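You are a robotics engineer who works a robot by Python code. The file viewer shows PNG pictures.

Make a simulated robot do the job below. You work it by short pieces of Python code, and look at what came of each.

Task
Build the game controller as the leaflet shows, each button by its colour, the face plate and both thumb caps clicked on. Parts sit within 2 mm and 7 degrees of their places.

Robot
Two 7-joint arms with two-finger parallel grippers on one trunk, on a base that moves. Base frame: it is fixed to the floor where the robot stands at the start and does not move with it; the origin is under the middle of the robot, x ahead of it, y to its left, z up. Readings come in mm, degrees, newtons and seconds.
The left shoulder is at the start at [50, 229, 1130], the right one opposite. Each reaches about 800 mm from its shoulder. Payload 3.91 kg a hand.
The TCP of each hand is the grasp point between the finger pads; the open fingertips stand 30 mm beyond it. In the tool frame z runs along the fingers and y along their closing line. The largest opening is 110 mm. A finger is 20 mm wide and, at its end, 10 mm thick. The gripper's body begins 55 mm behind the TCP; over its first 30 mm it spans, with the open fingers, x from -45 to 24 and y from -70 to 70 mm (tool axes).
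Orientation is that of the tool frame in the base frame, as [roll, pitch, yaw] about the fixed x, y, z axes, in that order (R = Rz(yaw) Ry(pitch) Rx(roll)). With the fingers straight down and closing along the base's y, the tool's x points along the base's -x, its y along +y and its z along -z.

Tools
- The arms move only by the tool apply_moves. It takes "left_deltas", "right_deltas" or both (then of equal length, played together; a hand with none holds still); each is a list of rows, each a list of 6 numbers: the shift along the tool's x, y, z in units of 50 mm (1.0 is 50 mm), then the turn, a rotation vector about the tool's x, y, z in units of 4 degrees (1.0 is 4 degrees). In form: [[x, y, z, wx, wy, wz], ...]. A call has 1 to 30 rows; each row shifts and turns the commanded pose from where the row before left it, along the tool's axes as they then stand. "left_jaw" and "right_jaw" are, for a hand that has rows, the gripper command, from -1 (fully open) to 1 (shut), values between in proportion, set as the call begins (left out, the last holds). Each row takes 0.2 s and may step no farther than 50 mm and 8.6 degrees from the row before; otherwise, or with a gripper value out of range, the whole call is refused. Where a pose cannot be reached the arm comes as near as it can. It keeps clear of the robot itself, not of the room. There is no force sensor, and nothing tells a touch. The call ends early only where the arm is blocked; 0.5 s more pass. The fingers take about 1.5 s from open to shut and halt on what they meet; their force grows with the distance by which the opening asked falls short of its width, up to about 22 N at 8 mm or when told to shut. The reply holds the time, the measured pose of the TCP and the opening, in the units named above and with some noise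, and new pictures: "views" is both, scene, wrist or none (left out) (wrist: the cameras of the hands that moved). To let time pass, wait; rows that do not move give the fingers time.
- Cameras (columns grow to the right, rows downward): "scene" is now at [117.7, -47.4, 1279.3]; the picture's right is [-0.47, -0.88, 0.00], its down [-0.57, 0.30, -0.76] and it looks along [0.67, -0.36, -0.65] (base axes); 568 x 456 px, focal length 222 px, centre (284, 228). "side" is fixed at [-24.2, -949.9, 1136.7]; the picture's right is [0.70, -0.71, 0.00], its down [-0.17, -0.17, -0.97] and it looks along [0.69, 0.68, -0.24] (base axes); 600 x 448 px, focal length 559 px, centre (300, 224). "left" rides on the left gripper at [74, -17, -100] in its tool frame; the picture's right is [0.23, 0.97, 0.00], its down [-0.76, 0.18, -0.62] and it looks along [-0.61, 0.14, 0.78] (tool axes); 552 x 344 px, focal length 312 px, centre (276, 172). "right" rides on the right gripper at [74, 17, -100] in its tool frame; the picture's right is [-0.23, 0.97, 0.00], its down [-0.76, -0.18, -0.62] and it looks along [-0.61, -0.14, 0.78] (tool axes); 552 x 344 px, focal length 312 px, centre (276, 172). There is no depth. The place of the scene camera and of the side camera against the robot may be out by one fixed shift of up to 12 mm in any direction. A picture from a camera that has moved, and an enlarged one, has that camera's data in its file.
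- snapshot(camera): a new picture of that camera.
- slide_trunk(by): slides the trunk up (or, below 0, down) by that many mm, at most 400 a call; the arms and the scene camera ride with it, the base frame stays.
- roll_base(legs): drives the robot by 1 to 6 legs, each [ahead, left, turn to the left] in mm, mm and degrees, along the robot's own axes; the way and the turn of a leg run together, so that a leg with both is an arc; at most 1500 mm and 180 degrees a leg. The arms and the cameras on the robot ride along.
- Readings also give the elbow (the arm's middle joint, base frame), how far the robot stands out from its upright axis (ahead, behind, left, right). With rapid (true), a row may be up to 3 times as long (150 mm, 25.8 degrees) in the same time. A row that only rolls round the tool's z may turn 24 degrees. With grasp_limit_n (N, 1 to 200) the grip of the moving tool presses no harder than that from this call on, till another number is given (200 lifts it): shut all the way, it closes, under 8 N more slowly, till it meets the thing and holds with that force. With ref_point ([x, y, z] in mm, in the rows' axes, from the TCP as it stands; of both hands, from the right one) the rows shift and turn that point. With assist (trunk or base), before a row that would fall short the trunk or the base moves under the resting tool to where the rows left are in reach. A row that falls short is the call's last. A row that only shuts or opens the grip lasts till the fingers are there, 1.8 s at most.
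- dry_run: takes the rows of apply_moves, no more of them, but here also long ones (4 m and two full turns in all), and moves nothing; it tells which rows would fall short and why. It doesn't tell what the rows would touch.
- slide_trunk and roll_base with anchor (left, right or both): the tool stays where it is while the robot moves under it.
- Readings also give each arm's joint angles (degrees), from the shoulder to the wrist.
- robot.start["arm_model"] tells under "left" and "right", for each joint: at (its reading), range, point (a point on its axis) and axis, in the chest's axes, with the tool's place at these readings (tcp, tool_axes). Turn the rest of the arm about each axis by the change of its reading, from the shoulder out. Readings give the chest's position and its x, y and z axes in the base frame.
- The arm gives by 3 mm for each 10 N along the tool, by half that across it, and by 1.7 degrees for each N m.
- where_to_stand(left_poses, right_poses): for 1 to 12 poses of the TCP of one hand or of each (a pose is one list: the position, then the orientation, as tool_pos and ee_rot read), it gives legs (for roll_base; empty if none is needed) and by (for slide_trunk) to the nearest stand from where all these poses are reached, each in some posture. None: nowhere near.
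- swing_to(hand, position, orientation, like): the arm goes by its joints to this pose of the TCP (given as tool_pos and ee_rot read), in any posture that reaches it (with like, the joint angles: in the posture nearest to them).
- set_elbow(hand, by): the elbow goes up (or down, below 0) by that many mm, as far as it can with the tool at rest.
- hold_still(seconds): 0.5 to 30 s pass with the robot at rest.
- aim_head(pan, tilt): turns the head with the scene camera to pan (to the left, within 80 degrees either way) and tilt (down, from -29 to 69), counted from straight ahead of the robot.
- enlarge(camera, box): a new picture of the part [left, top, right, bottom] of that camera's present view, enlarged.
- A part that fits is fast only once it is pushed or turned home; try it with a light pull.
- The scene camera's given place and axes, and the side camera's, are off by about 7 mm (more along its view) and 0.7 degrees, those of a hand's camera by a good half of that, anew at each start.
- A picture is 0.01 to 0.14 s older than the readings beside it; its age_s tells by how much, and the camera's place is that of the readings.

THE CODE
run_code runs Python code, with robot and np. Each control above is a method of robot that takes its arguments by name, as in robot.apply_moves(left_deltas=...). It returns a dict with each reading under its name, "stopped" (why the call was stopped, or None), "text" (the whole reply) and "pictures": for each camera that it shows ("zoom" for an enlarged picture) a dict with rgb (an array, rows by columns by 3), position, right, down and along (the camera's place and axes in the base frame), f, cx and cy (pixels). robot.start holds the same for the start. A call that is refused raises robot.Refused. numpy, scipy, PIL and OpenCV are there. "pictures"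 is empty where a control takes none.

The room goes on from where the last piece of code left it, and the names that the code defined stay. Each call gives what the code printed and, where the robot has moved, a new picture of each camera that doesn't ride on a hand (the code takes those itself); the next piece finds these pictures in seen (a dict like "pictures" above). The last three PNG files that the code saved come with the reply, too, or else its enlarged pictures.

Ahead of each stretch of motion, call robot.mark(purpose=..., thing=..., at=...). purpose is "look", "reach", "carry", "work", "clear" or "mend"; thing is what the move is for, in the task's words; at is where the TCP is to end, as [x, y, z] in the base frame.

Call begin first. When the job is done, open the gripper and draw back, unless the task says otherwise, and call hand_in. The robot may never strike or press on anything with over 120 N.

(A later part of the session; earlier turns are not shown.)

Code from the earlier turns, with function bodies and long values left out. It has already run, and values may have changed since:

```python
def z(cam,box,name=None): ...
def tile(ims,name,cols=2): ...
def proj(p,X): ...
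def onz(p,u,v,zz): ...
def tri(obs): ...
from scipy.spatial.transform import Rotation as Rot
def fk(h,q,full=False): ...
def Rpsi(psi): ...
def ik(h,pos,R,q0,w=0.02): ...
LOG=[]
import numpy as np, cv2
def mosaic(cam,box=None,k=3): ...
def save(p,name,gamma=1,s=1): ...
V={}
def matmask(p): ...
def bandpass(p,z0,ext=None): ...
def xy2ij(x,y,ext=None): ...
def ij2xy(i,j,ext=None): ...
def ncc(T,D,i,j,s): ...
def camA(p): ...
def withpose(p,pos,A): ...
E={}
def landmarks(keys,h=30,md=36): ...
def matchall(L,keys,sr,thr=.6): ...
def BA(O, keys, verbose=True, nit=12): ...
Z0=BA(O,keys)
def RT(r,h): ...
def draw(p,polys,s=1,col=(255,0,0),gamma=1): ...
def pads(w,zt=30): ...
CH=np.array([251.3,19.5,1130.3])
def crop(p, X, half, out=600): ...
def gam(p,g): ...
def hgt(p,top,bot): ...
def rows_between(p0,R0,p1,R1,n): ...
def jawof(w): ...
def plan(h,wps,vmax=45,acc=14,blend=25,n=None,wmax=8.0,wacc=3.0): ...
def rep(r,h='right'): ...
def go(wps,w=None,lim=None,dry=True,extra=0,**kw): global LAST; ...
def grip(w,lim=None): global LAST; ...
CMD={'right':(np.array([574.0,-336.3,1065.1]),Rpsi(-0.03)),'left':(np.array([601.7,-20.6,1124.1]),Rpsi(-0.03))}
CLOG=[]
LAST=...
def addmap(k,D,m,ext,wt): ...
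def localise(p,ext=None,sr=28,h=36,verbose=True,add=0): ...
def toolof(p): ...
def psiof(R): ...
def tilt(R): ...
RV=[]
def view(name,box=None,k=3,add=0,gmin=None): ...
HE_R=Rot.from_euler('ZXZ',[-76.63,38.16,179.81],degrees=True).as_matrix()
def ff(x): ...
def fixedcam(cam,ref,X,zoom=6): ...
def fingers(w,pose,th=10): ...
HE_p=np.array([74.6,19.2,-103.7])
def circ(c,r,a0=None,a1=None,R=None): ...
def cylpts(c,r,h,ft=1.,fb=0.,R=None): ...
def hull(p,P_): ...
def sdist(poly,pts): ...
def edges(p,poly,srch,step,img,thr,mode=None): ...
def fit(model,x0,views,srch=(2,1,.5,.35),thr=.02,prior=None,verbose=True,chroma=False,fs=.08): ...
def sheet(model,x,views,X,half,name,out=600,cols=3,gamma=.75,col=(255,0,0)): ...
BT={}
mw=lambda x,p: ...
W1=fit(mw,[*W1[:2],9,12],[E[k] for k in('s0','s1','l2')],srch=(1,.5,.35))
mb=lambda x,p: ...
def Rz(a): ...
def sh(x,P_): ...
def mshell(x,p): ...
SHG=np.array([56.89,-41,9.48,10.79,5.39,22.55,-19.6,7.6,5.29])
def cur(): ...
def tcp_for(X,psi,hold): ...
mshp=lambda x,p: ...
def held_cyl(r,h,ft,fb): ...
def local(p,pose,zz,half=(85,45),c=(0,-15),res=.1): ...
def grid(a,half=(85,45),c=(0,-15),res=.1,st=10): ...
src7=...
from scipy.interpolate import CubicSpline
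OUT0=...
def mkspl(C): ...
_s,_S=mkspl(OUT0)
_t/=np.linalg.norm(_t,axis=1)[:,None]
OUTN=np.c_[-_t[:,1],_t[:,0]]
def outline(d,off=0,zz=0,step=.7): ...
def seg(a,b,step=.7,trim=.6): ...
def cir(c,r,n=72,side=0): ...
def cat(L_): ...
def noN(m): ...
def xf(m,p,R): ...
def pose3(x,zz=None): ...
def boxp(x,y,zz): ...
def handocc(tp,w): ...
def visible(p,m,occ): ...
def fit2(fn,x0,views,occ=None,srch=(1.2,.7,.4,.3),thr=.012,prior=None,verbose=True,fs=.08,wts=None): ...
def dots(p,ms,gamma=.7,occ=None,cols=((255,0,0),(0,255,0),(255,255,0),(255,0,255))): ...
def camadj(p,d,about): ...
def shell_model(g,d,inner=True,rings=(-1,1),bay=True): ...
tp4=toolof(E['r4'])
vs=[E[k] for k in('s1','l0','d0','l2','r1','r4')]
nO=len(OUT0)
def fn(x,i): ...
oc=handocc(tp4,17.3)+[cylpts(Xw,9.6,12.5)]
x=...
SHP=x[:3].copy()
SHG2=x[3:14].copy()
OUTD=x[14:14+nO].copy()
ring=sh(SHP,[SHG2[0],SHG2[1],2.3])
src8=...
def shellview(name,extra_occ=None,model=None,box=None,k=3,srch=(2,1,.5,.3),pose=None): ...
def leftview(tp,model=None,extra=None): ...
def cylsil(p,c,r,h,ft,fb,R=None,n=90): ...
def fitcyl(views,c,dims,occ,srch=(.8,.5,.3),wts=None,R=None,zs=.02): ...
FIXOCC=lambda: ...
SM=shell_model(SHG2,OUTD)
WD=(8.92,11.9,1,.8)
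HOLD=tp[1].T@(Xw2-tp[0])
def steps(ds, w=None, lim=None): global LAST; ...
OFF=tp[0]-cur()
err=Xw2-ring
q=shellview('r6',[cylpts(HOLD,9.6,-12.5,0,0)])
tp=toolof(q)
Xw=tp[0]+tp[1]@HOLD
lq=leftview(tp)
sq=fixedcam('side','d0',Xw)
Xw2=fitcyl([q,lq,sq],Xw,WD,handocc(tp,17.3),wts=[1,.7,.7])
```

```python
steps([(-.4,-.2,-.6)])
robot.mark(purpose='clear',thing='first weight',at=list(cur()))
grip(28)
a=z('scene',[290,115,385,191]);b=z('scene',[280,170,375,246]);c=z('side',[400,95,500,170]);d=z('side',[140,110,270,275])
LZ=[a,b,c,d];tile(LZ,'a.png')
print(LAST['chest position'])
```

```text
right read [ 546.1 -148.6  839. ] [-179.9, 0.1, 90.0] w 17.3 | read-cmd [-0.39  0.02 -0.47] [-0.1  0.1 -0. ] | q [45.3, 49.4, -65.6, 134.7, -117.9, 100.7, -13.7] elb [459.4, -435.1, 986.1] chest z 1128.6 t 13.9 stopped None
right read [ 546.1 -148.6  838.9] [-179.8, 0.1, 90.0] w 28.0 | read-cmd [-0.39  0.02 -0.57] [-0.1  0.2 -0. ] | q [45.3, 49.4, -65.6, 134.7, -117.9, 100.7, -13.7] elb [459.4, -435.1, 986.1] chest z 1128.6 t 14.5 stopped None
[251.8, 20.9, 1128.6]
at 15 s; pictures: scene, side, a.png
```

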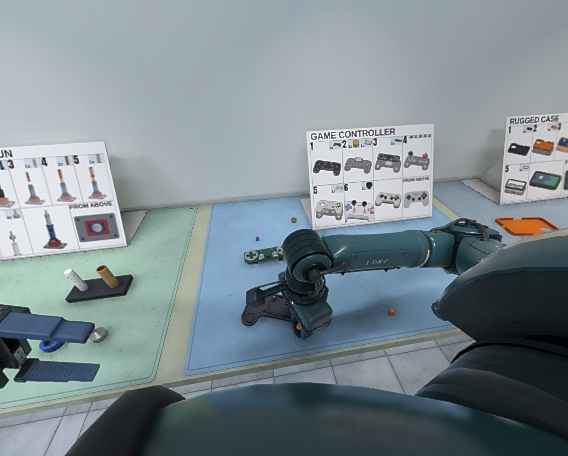

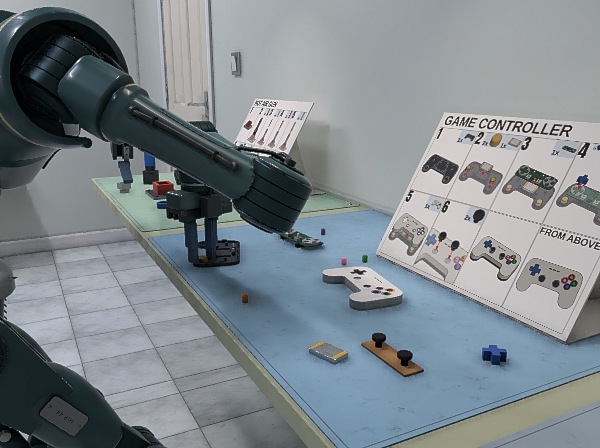

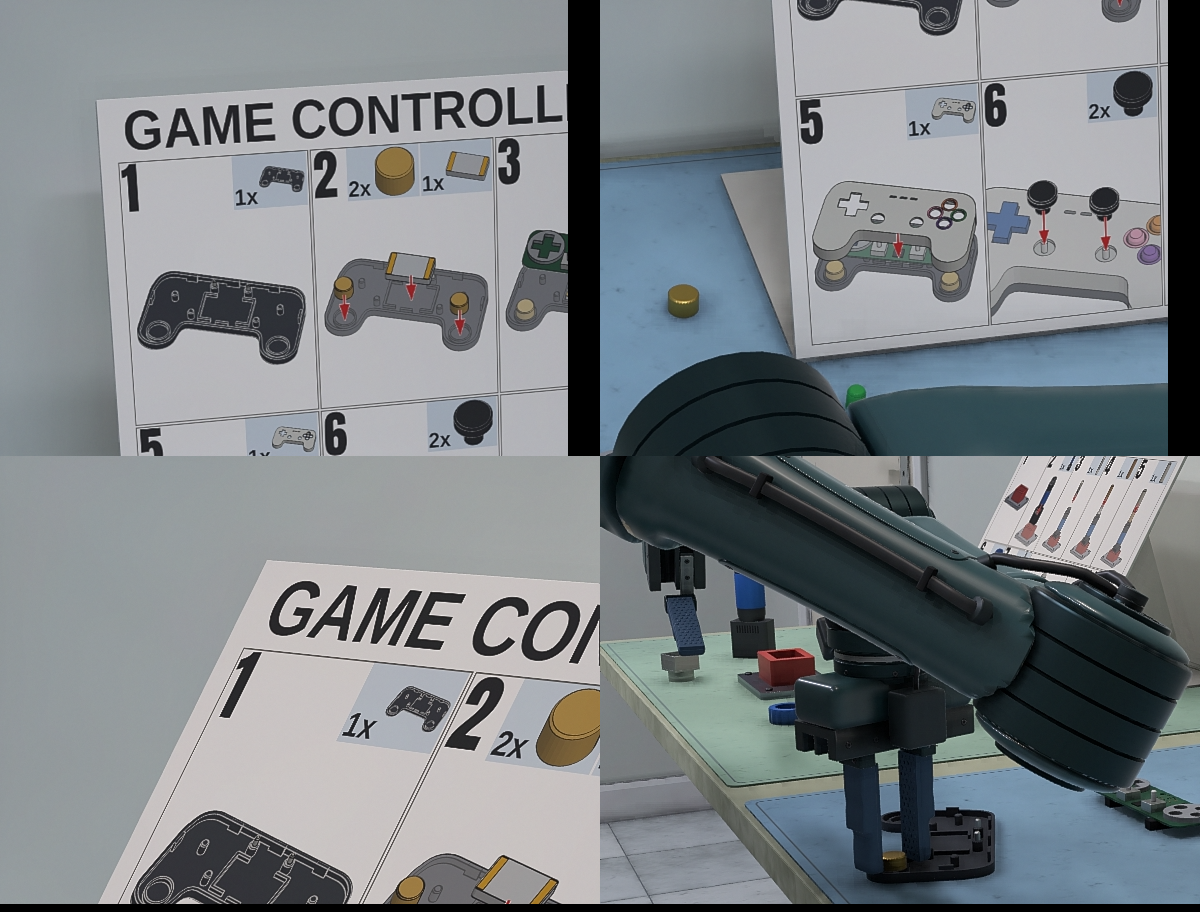

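```python
sa=withpose(LZ[0],E['s1']['position']-[0,0,1.4],camA(E['s1']));sb=withpose(LZ[1],E['s1']['position']-[0,0,1.4],camA(E['s1']));sc3=withpose(LZ[2],E['d0']['position'],camA(E['d0']))
LT,e=tri([(sa,96,100),(sc3,267,561-456)]);print(LT,e)
LB,e=tri([(sb,795-600,356),(E['d0'],982*1.5,253*1.5)]);print(LB,e)
LK=onz(sb,722-600,174,Z0+2);print(LK)
LBR=onz(E['d0'],1748*1.5,612*1.5,LB[2]);print(LBR)
ld=(LBR-LB);LWID=np.linalg.norm(ld);ld/=LWID;print(ld,LWID,np.degrees(np.arctan2(ld[1],ld[0])))
print('w1 to side plane',(np.array([*W1[:2],Z0])-LB)@-ld,(LT-LB)@ld,(LK-LB)@ld)
from scipy.spatial import cKDTree
uu=np.linspace(0,1,60);tri_=np.array([LB+a*(LT-LB) for a in uu]+[LK+a*(LT-LK) for a in uu]);LEAF=cKDTree(np.vstack([tri_+ld*t_ for t_ in np.arange(0,LWID,4)]))
def boxsurf(x,y,zz,st=8):
    g=[np.linspace(a,b,int(abs(b-a)/st)+2) for a,b in(x,y,zz)];G=np.array(np.meshgrid(*g,indexing='ij'));m=np.ones(G.shape[1:],bool);m[1:-1,1:-1,1:-1]=False;return G[:,m].T
HANDP=np.vstack([boxsurf((-45,24),(-70,70),(-85,-55)),boxsurf((-45,40),(-60,60),(-120,-85)),boxsurf((-45,45),(-45,45),(-230,-120)),boxsurf((45,105),(-10,45),(-150,-85)),boxsurf((-10,10),(-30,30),(-55,30))])
def clr(p,R): return LEAF.query(HANDP@R.T+p)[0].min()
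def Rt(psi,t_): return Rpsi(psi)@Rot.from_euler('y',t_,degrees=True).as_matrix()
for psi in(-20,-60,-90,-109):
    for t_ in(0,-8,-12,-16):
        R=Rt(psi,t_);p=np.array([*W1[:2],Z0+7])-R@[0,0,30]
        qq,e=ik('right',p-CH,R,np.array([70,30,-60,40,-115,88,-60.]));print(psi,t_,p.round(),round(clr(p,R)),qq.round(),round(e,1))
for n in('green','pink'):
    for psi in(-20,-40,-70,-109,-130):print(n,psi,round(clr(np.array([*BT[n][:2],Z0+38]),Rpsi(psi))))
```

```text
[ 944.41 -395.41 1068.06] [0.14, 0.14]
[ 803.78 -347.73  809.25] [0.26, 0.26]
[ 984.42 -410.24  805.56]
[ 665.99 -747.62  809.25]
[-0.33 -0.95  0.  ] 422.9649404118638 -109.01245699845977
w1 to side plane 50.37242345314296 -0.7315849346101755 0.25503711595532813
-20 0 [ 875. -319.  841.] 1 [  73.   27.  -66.   36. -112.   87. -154.] 0.0
-20 -8 [ 871. -318.  840.] 1 [  70.   35.  -69.   53. -113.   81. -144.] 0.0
-20 -12 [ 870. -317.  840.] 1 [  69.   38.  -70.   60. -115.   78. -140.] 0.0
-20 -16 [ 868. -316.  839.] 2 [  68.   40.  -72.   65. -118.   75. -136.] 0.0
-60 0 [ 875. -319.  841.] 1 [  72.   27.  -64.   36. -113.   87. -114.] 0.0
-60 -8 [ 873. -316.  840.] 2 [  71.   30.  -68.   48. -118.   86. -105.] 0.0
-60 -12 [ 872. -314.  840.] 4 [  71.   32.  -70.   52. -120.   85. -101.] 0.0
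-60 -16 [ 871. -312.  839.] 10 [  71.   32.  -72.   56. -123.   84.  -97.] 0.0
-90 0 [ 875. -319.  841.] 2 [  72.   26.  -63.   36. -115.   88.  -84.] 0.0
-90 -8 [ 875. -315.  840.] 13 [  72.   26.  -67.   39. -120.   89.  -79.] 0.0
-90 -12 [ 875. -313.  840.] 19 [  73.   25.  -69.   40. -122.   89.  -77.] 0.0
-90 -16 [ 875. -311.  839.] 26 [  73.   24.  -71.   41. -124.   90.  -75.] 0.0
-109 0 [ 875. -319.  841.] 5 [  72.   26.  -61.   36. -116.   88.  -65.] 0.0
-109 -8 [ 877. -315.  840.] 18 [  74.   22.  -66.   31. -120.   90.  -64.] 0.0
-109 -12 [ 877. -313.  840.] 24 [  75.   19.  -68.   28. -123.   90.  -64.] 0.0
-109 -16 [ 878. -311.  839.] 30 [  76.   16.  -70.   23. -125.   91.  -64.] 0.0
green -20 28
green -40 19
green -70 6
green -109 9
green -130 7
pink -20 71
pink -40 61
pink -70 42
pink -109 51
pink -130 49
at 15 s; pictures: none, as the robot has not moved
```

```python
def pathclr(wps,**kw):
    rows,_=plan('right',wps,**kw);p,R=CMD['right'];o=[]
    for r_ in rows:
        p=p+R@np.array(r_[:3])*50;R=R@Rot.from_rotvec(np.radians(np.array(r_[3:])*4)).as_matrix();o.append((round(clr(p,R)),round(p[2]-30-Z0)))
    return o
RW=Rt(-95,-13);OFF=np.array([-.3,0,1.6])
g=np.array([*W1[:2],Z0+7.2])-RW@[2,0,30]-OFF
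wps=[(cur()+[0,0,50],-90),(g-RW@[0,0,50],RW),(g,RW)]
print(g,pathclr(wps,blend=35))
robot.mark(purpose='reach',thing='second weight',at=list(g))
go(wps,blend=35,acc=12)
q=view('r7',add=1);tp=toolof(q)
x=fit(mw,W1,[q],srch=(1,.5,.35),prior=lambda x:[(x[2]-8.9)*10,(x[3]-11.9)*10])
print('weight in tool',tp[1].T@(np.array([x[0],x[1],Z0+7.2])-tp[0]))
save(draw(q,mw(x,q)+fingers(28,tp)),'a.png')
```

```text
[ 876.13 -314.35  838.84] [(260, 14), (268, 34), (259, 55), (225, 56), (192, 55), (159, 55), (127, 55), (97, 55), (72, 55), (55, 54), (42, 51), (29, 28), (22, 10), (21, 5)]
14 rows right read [ 874.5 -313.3  838. ] [-179.9, 13.2, 84.8] w 28.0 | read-cmd [-1.63  1.05 -0.84] [-0.19  0.11 -0.22] | q [74.7, 23.5, -74.4, 36.9, -118.4, 88.5, -71.8] elb [585.0, -315.7, 1059.3] chest z 1129.6 t 17.6 stopped None
loc: n 65 med 0.071 inl 0.84 sd [0.15 0.15 0.13 0.06 0.03 0.03]
vis tool [ 874.81 -314.05  840.21] psi -95.17 tilt [ -1.19 -13.  ] | vis-cmd [-1.31  0.29  1.37] [-0.17  0.03 -0.17] | vis-read [ 0.31 -0.75  2.21] [ 0.02 -0.08  0.05]
fit [ 875.27 -319.32    8.99   11.47] [(127, 0.032, 0.99)]
weight in tool [ 1.64  0.94 29.86]
at 18 s; pictures: scene, side, a.png
```

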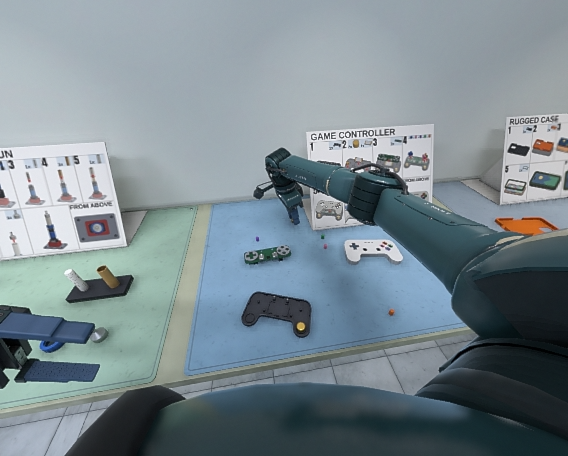

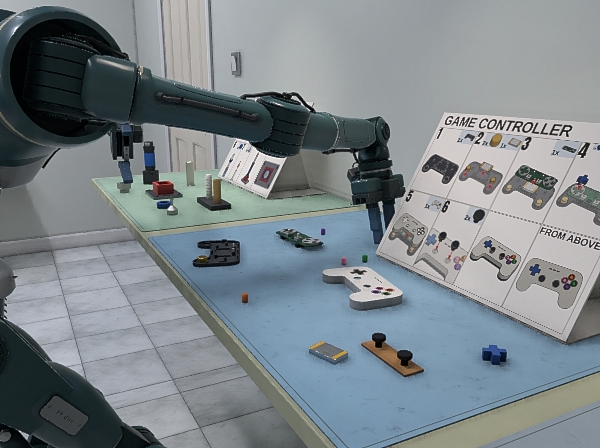

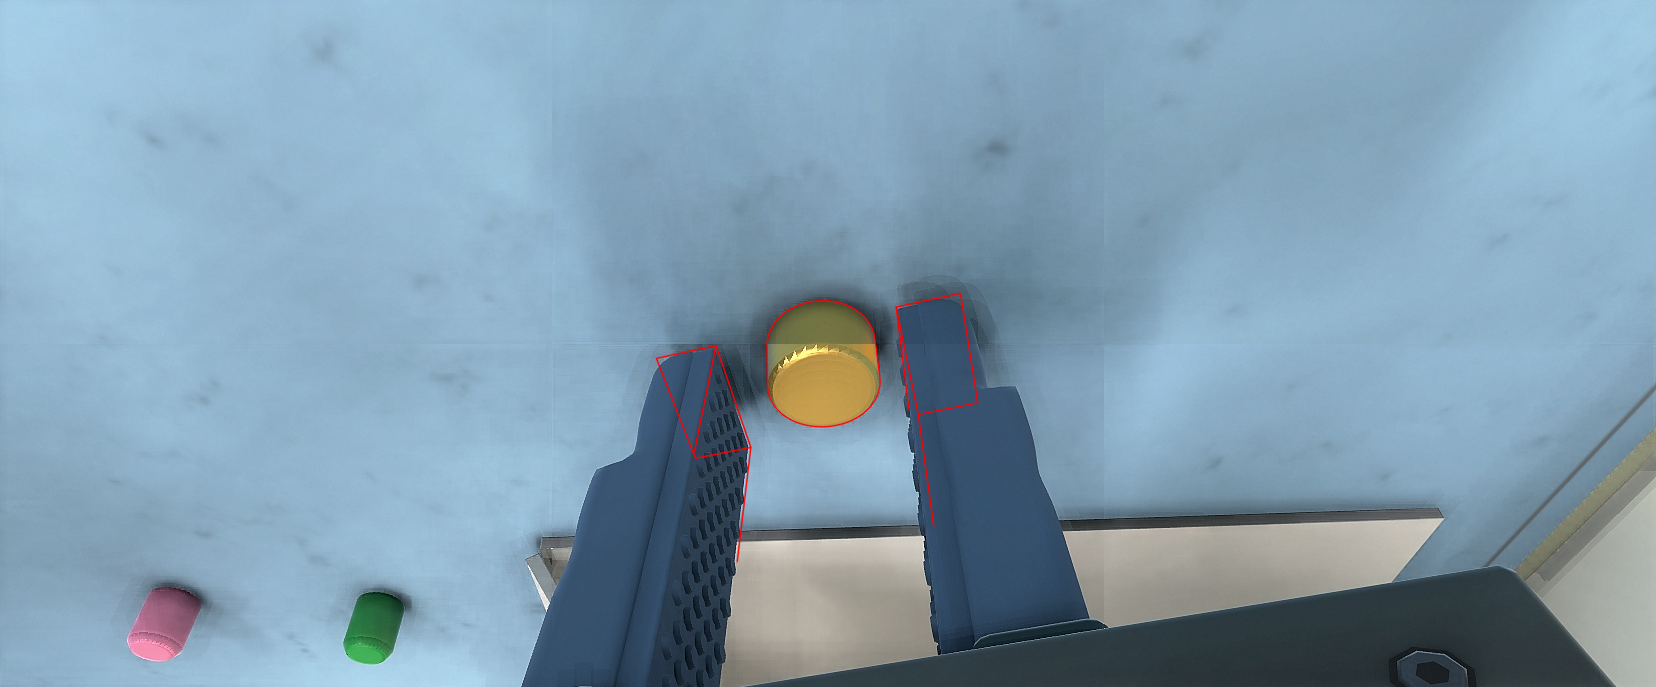

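```python
d=tp[1]@[0,1.1,0]
steps([tuple(d),(0,0,0)],w=0,lim=10)
if LAST['right_gripper_width']>18.5: grip(0)
q=view('r8');tp=toolof(q)
x=fit(mw,W1,[q],srch=(1.5,.7,.35),prior=lambda x:[(x[2]-8.92)*30,(x[3]-11.9)*30])
HOLD=tp[1].T@(np.array([x[0],x[1],Z0])-tp[0]);HR=tp[1].T.copy();print('hold',HOLD)
assert 16<LAST['right_gripper_width']<18.5
ring=sh(SHP,[-SHG2[0],SHG2[1],2.3]);OFF=np.array([-.4,-.4,1.8])
g=tcp_for(ring+[0,0,6],RW,HOLD)-OFF
robot.mark(purpose='carry',thing='second weight',at=list(g))
wps=[(cur()-RW@[0,0,50],RW),(g+[0,0,42],RW),(g,RW)];print(pathclr(wps,blend=30))
go(wps,blend=30,acc=12)
hb=cylpts([0,0,0],9.6,12.5,0,0)@HR.T+HOLD
q=shellview('r9',[hb]);tp=toolof(q);Xw=tp[0]+tp[1]@HOLD;print('err',Xw-ring)
lq=leftview(tp);sq=fixedcam('side','d0',Xw)
Xw2=fitcyl([q,lq,sq],Xw,WD,handocc(tp,17.3),wts=[1,.7,.7]);print('err',Xw2-ring)
tile([dots(crop(p,Xw,(22,16),800),[cylsil(p,Xw2,*WD),xf(SM,*pose3(SHP))],.6) for p in(q,lq,sq)]+[dots(crop(q,sh(SHP,[-25,-15,5]),(60,44),800),[xf(SM,*pose3(SHP))],.6)],'a.png')
```

```text
right read [ 878.4 -314.2  837.7] [-179.9, 13.1, 84.9] w 17.2 | read-cmd [ 1.18  0.25 -1.14] [-0.09  0.11 -0.12] | q [74.9, 22.9, -74.5, 35.7, -118.4, 88.2, -72.4] elb [584.4, -312.8, 1060.6] chest z 1129.6 t 18.5 stopped None
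loc: n 78 med 0.060 inl 0.79 sd [0.09 0.1  0.1  0.04 0.02 0.02]
vis tool [ 876.66 -313.41  840.  ] psi -95.08 tilt [ -1.12 -13.08] | vis-cmd [-0.57  1.03  1.16] [-0.25 -0.02 -0.07] | vis-read [-1.74  0.79  2.3 ] [-0.16 -0.12  0.05]
fit [ 875.8  -319.3     8.84   11.9 ] [(118, 0.054, 0.8)]
hold [ 2.57 -0.36 36.83]
[(24, 13), (32, 35), (53, 54), (81, 54), (109, 54), (143, 54), (177, 55), (215, 55), (253, 55), (291, 55), (306, 38), (300, 18), (298, 13)]
14 rows right read [618.7 -56.1 844.6] [-179.9, 13.1, 84.9] w 16.9 | read-cmd [-1.22 -0.3  -1.92] [-0.09  0.11 -0.12] | q [79.6, 22.2, -97.0, 108.2, -102.0, 96.0, 2.4] elb [592.7, -308.1, 1071.9] chest z 1128.1 t 21.6 stopped None
fit2 [-0.17 -0.04 -1.61 -0.21 -0.07 -0.03] sd [0.03 0.05 0.08 0.04 0.03 0.03] [(753, 0.023, 0.93)]
vis tool [619.32 -56.12 846.71] psi -95.05 tilt [ -1.07 -13.05] | vis-cmd [-0.6  -0.33  0.19] [-0.21 -0.07 -0.03]
err [-0.16 -0.06  4.41]
fit2 [0.4  0.47 0.49] sd [0.03 0.05 0.04] [(53, 0.078, 0.92), (57, 0.036, 0.98), (67, 0.135, 0.54)]
err [0.23 0.41 4.9 ]
at 22 s; pictures: scene, side, a.png
```

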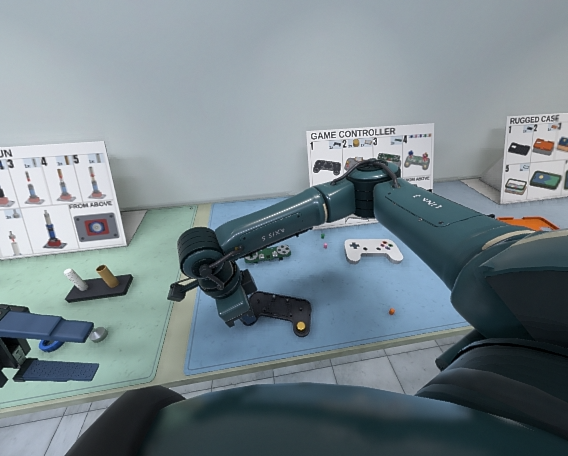

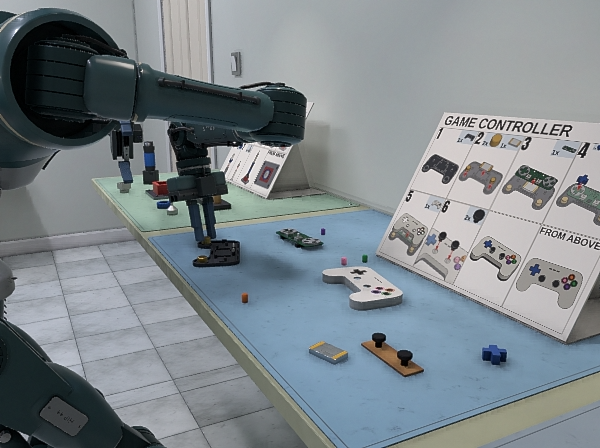

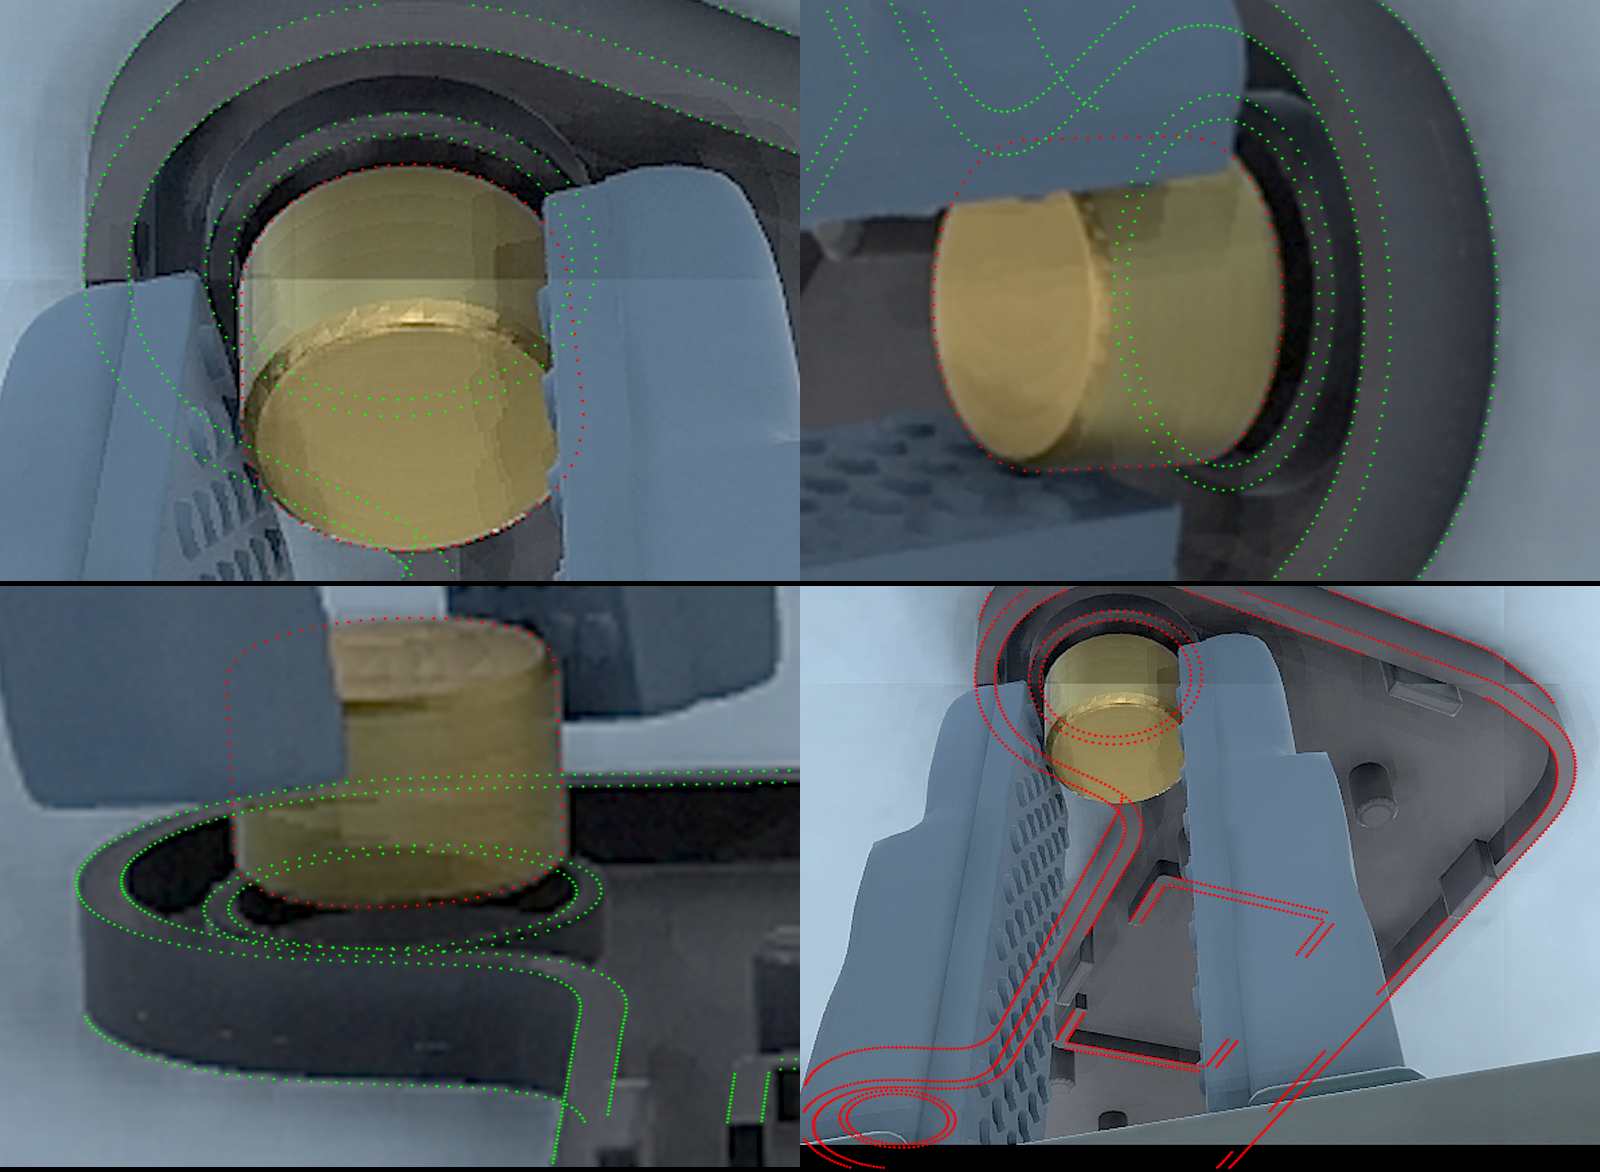

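```python
HOLD=tp[1].T@(Xw2-tp[0]);OFF=tp[0]-cur();err=Xw2-ring
steps([(-err[0],-err[1],-.6),(0,0,-1.1),(0,0,-1.1),(0,0,-.9),(0,0,-.6)])
q=shellview('r10',[hb]);tp=toolof(q);Xw=tp[0]+tp[1]@HOLD;print('err',Xw-ring)
lq=leftview(tp);sq=fixedcam('side','d0',Xw)
Xw2=fitcyl([q,lq,sq],Xw,WD,handocc(tp,17.3),wts=[1,.7,.7]);print('err',Xw2-ring)
tile([dots(crop(p,Xw,(22,16),800),[cylsil(p,Xw2,*WD),xf(SM,*pose3(SHP))],.6) for p in(q,lq,sq)],'a.png')
# battery
def rrect(hx,hy,r,zz,step=.7,side=0):
    L_=[]
    for sx,sy,a0 in((1,1,0),(-1,1,90),(-1,-1,180),(1,-1,270)):
        a=np.radians(a0+np.linspace(0,90,7)[1:-1]);e=np.c_[np.cos(a),np.sin(a),0*a]
        L_.append((np.array([sx*(hx-r),sy*(hy-r),zz])+r*e,np.c_[-e[:,1],e[:,0],0*a],e*side))
    for a,b,n,k in(((hx,-hy+r),(hx,hy-r),(1,0,0),36),((hx-r,hy),(-hx+r,hy),(0,1,0),60),((-hx,hy-r),(-hx,-hy+r),(-1,0,0),36),((-hx+r,-hy),(hx-r,-hy),(0,-1,0),60)):
        m=seg([*a,zz],[*b,zz],k,.3);L_.append((m[0],m[1],m[2]+np.array(n)*side))
    return cat(L_)
vs=[E[k] for k in('r2','s0','d0','l2')]
B0=np.array([444.0,-547,0.])
tile([dots(crop(p,[*B0[:2],Z0+4],(34,26),800),[xf(cat([rrect(22,13,1.5,7),rrect(22,13,1.5,0,side=1)]),*pose3(B0))]) for p in vs],'b.png')
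```

```text
right read [620.6 -57.  841.6] [-179.9, 13.1, 84.9] w 16.9 | read-cmd [ 0.91 -0.8  -0.62] [-0.09  0.11 -0.12] | q [79.3, 22.4, -97.2, 108.0, -102.4, 95.7, 2.1] elb [591.5, -308.1, 1071.5] chest z 1128.1 t 22.9 stopped None
fit2 [ 0.61 -0.49  1.59 -0.16 -0.08  0.18] sd [0.03 0.05 0.08 0.04 0.03 0.03] [(727, 0.022, 0.91)]
vis tool [619.65 -56.93 844.  ] psi -94.84 tilt [ -1.01 -13.  ] | vis-cmd [-0.03 -0.73  1.78] [-0.16 -0.08  0.18]
err [ 0.6  -0.37  2.18]
fit2 [-0.   -0.    0.02] sd [0.04 0.05 0.04] [(53, 0.086, 0.87), (56, 0.072, 0.75), (61, 0.3, 0.33)]
err [ 0.6  -0.38  2.21]
at 23 s; pictures: scene, side, a.png, b.png
```

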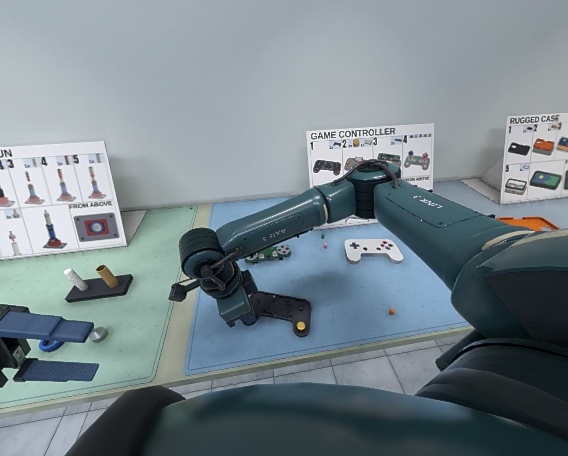

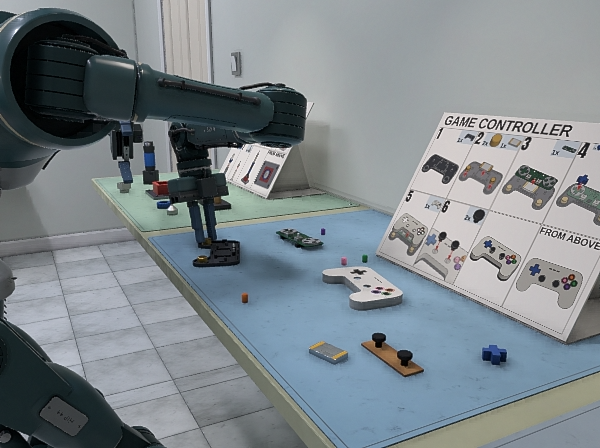

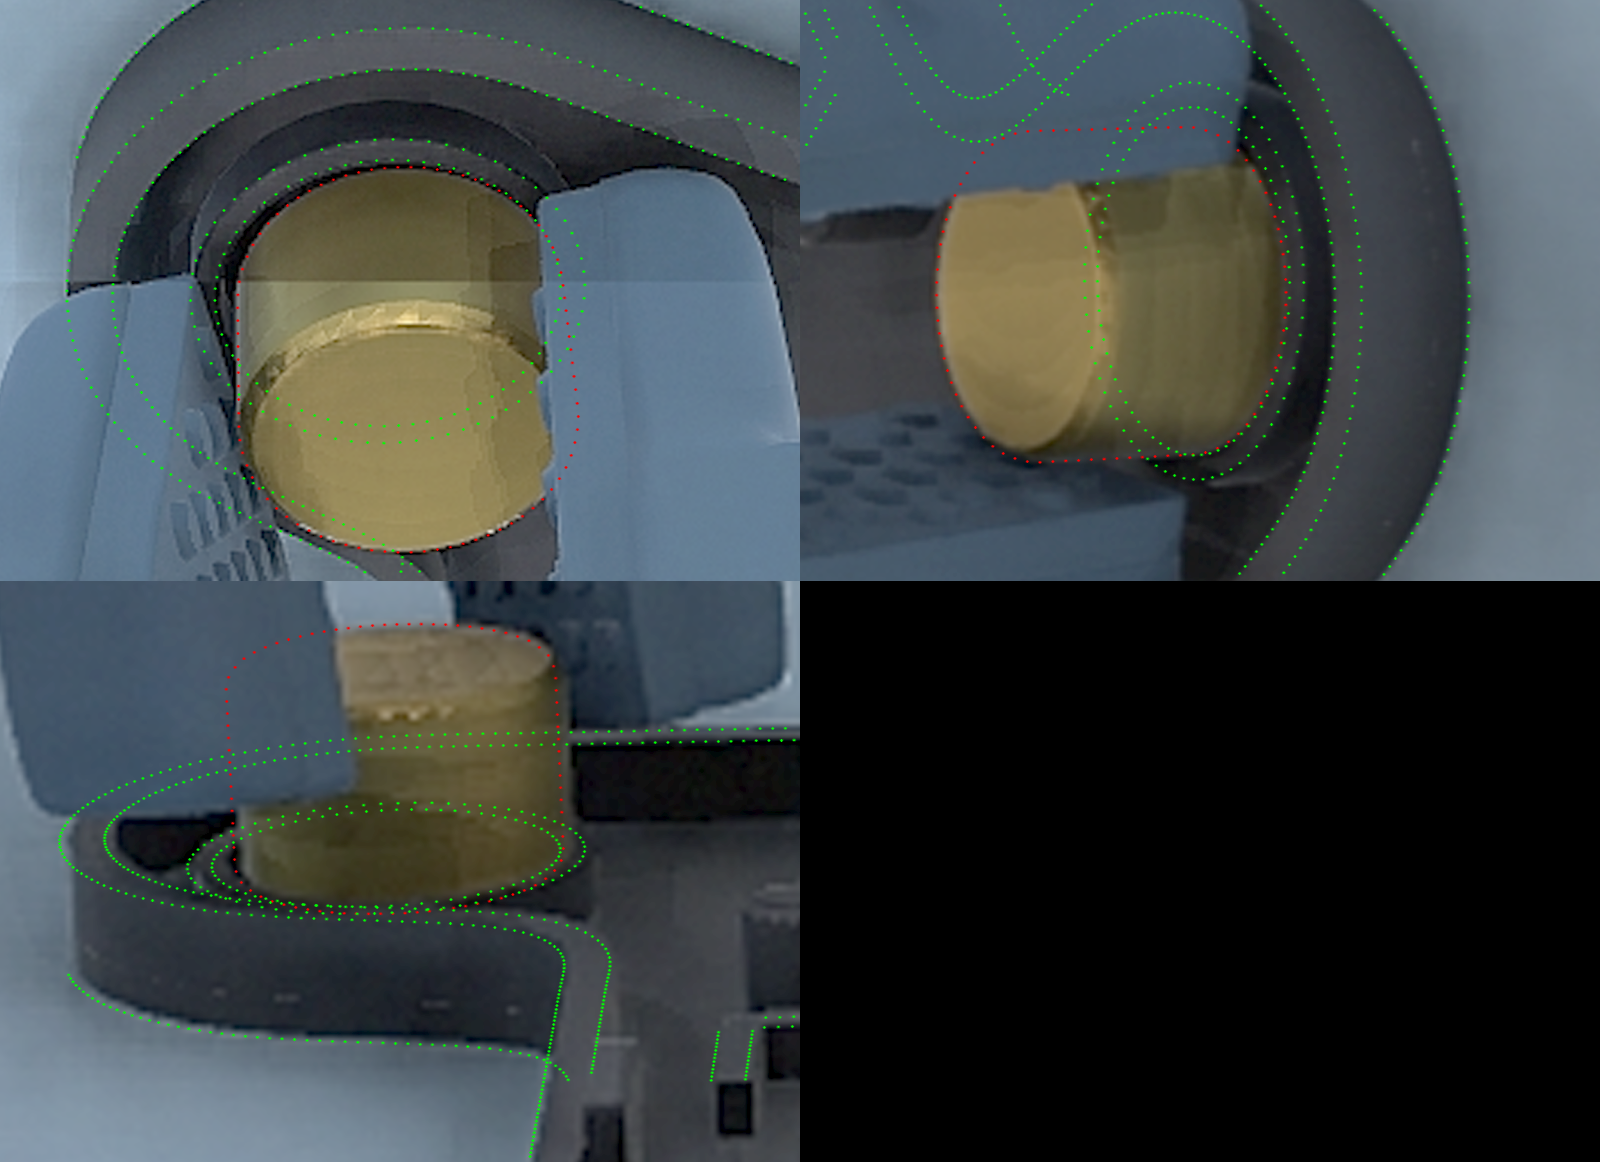

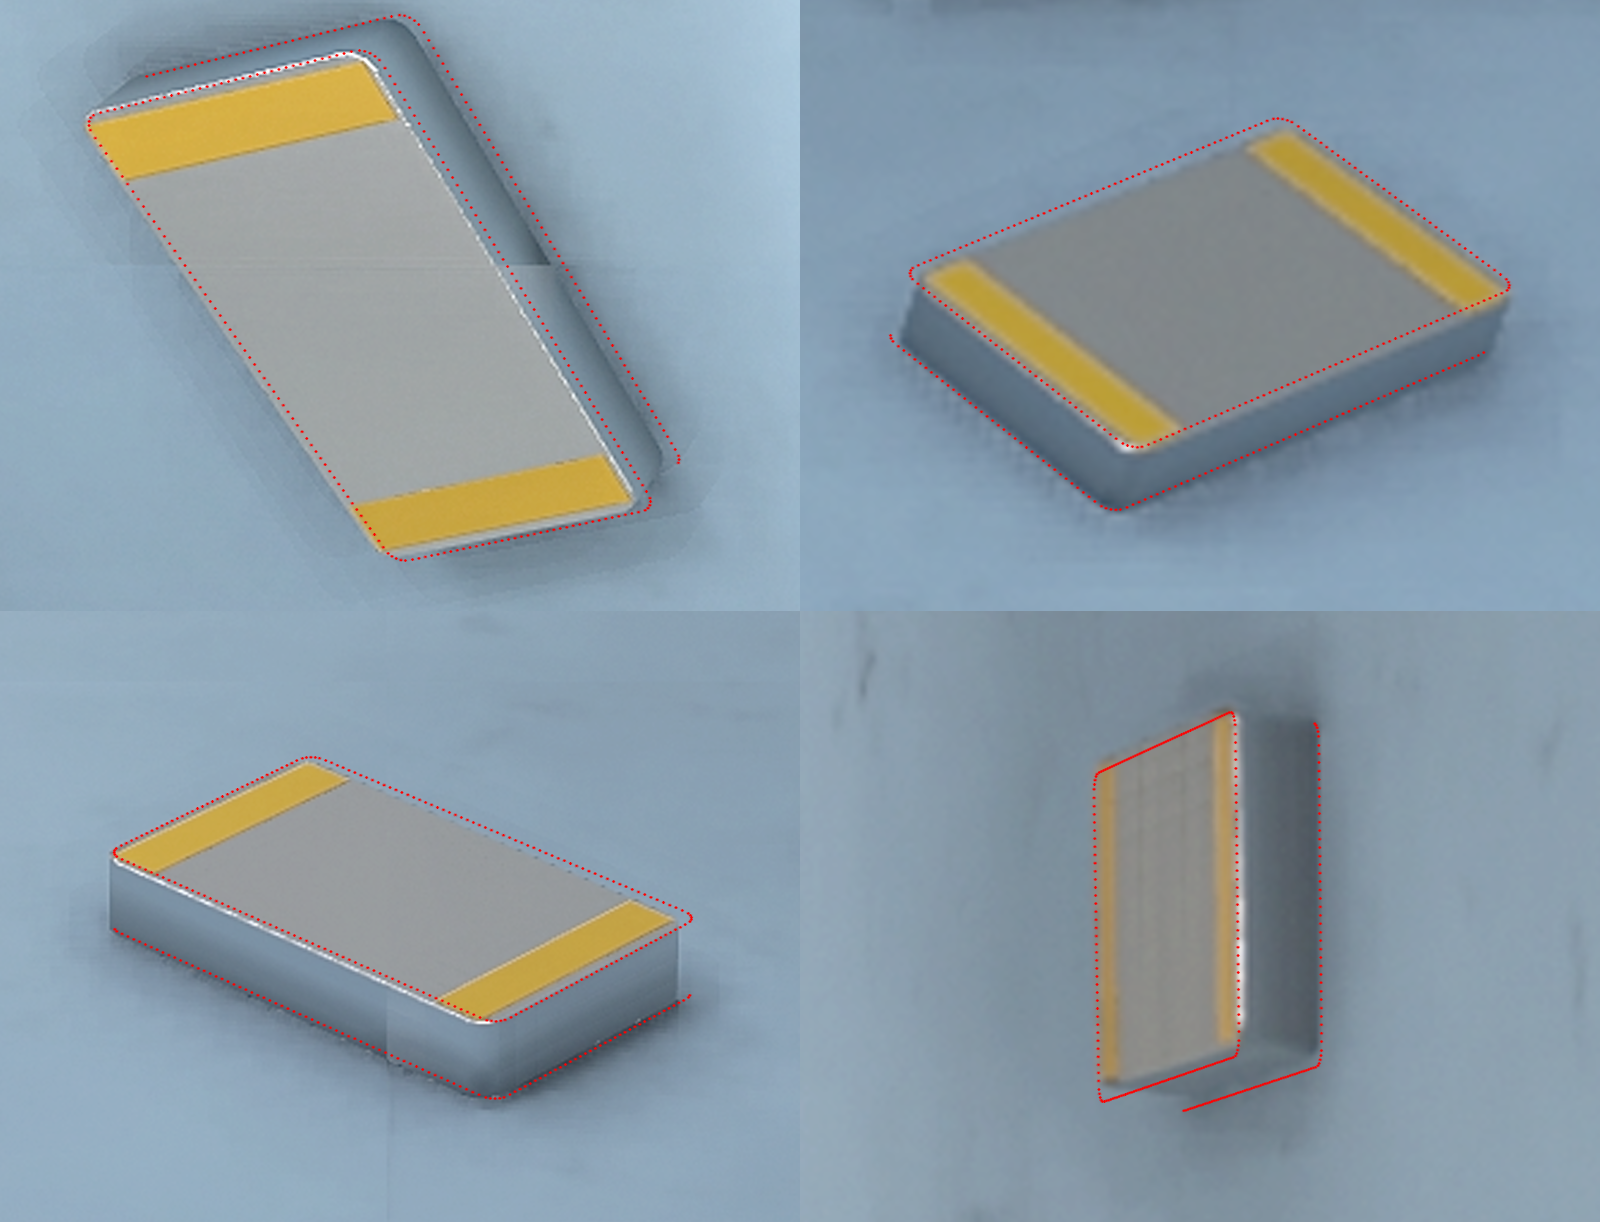

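```python
OFF=tp[0]-cur()
steps([(-.55,.35,-.4),(0,0,-.7),(0,0,-.5),(0,0,0)])
q=shellview('r11',[hb]);tp=toolof(q);Xw=tp[0]+tp[1]@HOLD;print('err',Xw-ring)
lq=leftview(tp);sq=fixedcam('side','d0',Xw)
tile([dots(crop(p,Xw,(22,16),800),[cylsil(p,Xw,*WD),xf(SM,*pose3(SHP))],.6) for p in(q,lq,sq)],'a.png')
for v in RV:
    if v['cmd'] is None:continue
    R=v['cam'][1]@HE_R.T;p=v['cam'][0]-R@HE_p;print(v['name'],'vis-cmd',p-v['cmd'][0],'read-cmd',v['read'][0]-v['cmd'][0],'fk-cmd',fk('right',v['q'])[0]+CH-v['cmd'][0])
```

```text
right read [619.9 -55.9 839.7] [-179.9, 13.1, 84.9] w 16.9 | read-cmd [ 0.76 -0.05 -0.92] [-0.09  0.11 -0.12] | q [79.2, 22.3, -97.3, 108.1, -102.6, 95.6, 2.3] elb [588.7, -308.3, 1069.7] chest z 1128.1 t 23.8 stopped None
fit2 [-0.22 -0.01 -0.09 -0.16 -0.07  0.15] sd [0.03 0.05 0.07 0.03 0.03 0.03] [(738, 0.024, 0.93)]
vis tool [618.85 -56.51 842.31] psi -94.87 tilt [ -1.02 -13.  ] | vis-cmd [-0.28 -0.66  1.69] [-0.16 -0.07  0.15]
err [-0.21  0.05  0.5 ]
r2 vis-cmd [-0.12  0.32  1.65] read-cmd [0.4 0.9 0.3] fk-cmd [ 0.39 -0.57  0.71]
r3 vis-cmd [-0.6   0.64  1.15] read-cmd [-0.9  -0.37 -1.21] fk-cmd [-0.04 -0.32 -0.13]
r4 vis-cmd [-0.58 -0.63  1.64] read-cmd [ 0.02 -1.17  0.14] fk-cmd [-0.66 -0.96  1.64]
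r5 vis-cmd [-0.92 -0.85  1.31] read-cmd [-1.37  0.15 -0.27] fk-cmd [-1.26 -0.57  0.99]
r6 vis-cmd [-0.31 -0.6   1.89] read-cmd [ 0.31  0.12 -0.47] fk-cmd [-0.58 -0.41  1.47]
r7 vis-cmd [-1.31  0.29  1.37] read-cmd [-1.63  1.05 -0.84] fk-cmd [-0.61  0.19 -0.38]
r8 vis-cmd [-0.57  1.03  1.16] read-cmd [ 1.18  0.25 -1.14] fk-cmd [ 0.04  0.37 -0.47]
r9 vis-cmd [-0.6  -0.33  0.19] read-cmd [-1.22 -0.3  -1.92] fk-cmd [-0.45  0.12  1.16]
r10 vis-cmd [-0.03 -0.73  1.78] read-cmd [ 0.91 -0.8  -0.62] fk-cmd [ 0.66 -0.84  2.35]
r11 vis-cmd [-0.28 -0.66  1.69] read-cmd [ 0.76 -0.05 -0.92] fk-cmd [ 0.42 -0.48  3.01]
at 24 s; pictures: scene, side, a.png
```

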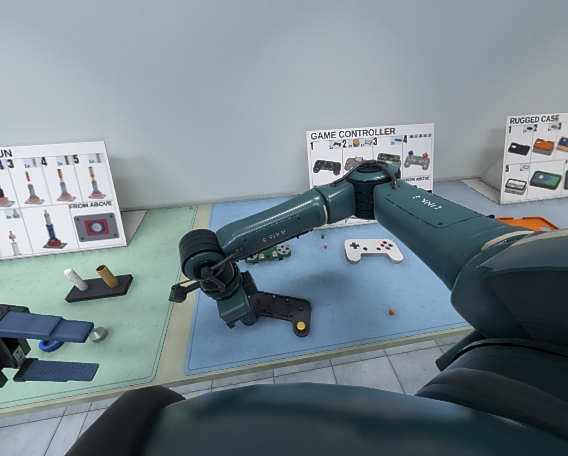

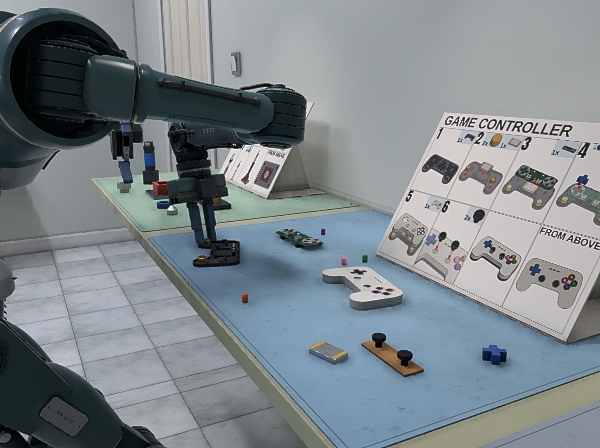

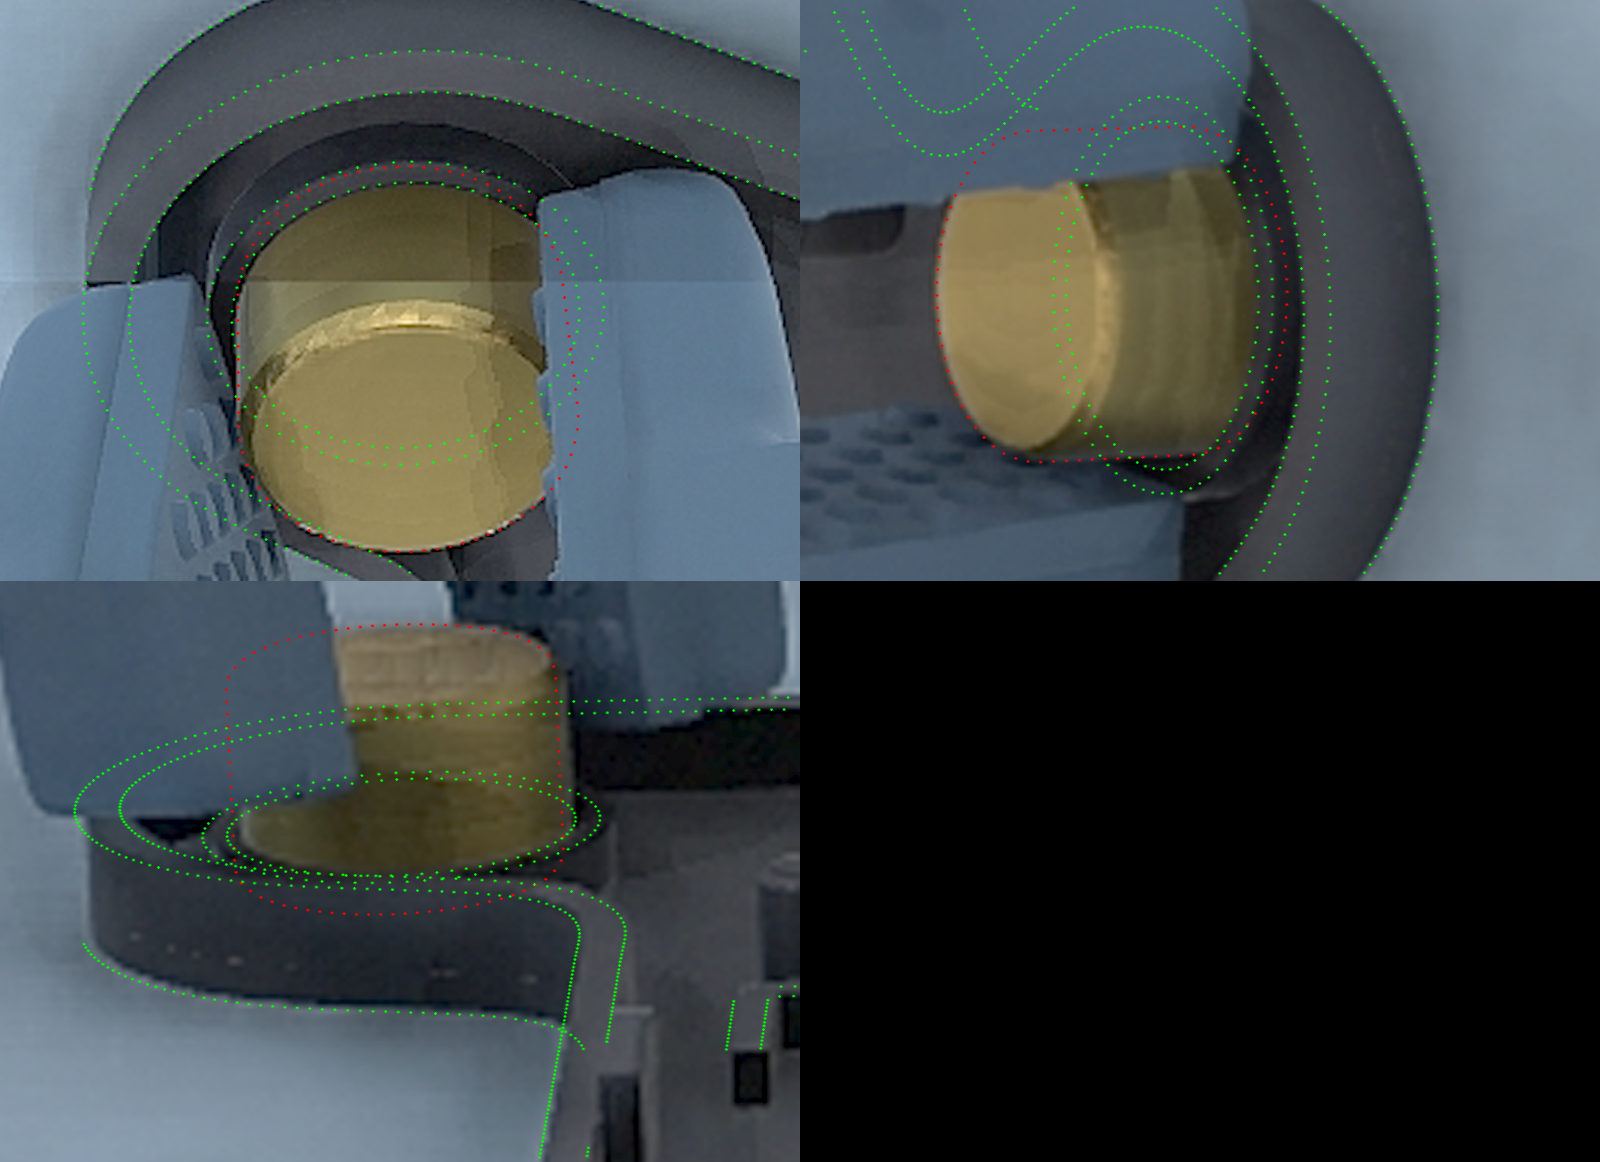

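```python
robot.mark(purpose='clear',thing='second weight',at=list(cur()))
grip(27)
def bat_model(g,full=True):
    hx,hy,h,si,so,sw=g;L_=[]
    for s_ in(-1,1):
        L_+=[seg([s_*si,-sw,h],[s_*si,sw,h],36),seg([s_*so,-sw,h],[s_*so,sw,h],36)]
        for t_ in(-1,1):L_.append(seg([s_*si,t_*sw,h],[s_*so,t_*sw,h],7,.3))
    if full:
        L_.append(rrect(hx,hy,2,.15,side=1))
    return cat(L_)
vs=[E[k] for k in('r2','s0','d0','r0')]
x=fit2(lambda x,i:(vs[i],xf(bat_model(x[3:]),*pose3(x))),[443.5,-547,-.3,22,13,6.6,16,21,12.6],vs,occ=lambda x,i:handocc(toolof(E['r0']),109.7) if i==3 else [],srch=(1,.6,.4,.3))
BATP=x[:3].copy();BATG=x[3:].copy()
tile([dots(crop(p,[*BATP[:2],Z0+4],(34,26),800),[xf(bat_model(BATG),*pose3(BATP))]) for p in vs],'b.png')
```

```text
right read [619.9 -55.9 839.7] [-179.9, 13.1, 84.9] w 26.9 | read-cmd [ 0.76 -0.05 -0.92] [-0.09  0.11 -0.12] | q [79.1, 22.3, -97.3, 108.1, -102.6, 95.6, 2.3] elb [588.7, -308.3, 1069.7] chest z 1128.1 t 24.4 stopped None
fit2 [ 443.06 -546.77   -0.55   21.99   13.04    7.     16.01   20.98   12.48] sd [0.01 0.01 0.04 0.02 0.02 0.01 0.01 0.01] [(275, 0.019, 0.97), (277, 0.042, 0.86), (265, 0.058, 0.95), (146, 0.041, 0.99)]
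at 24 s; pictures: scene, side, b.png
```

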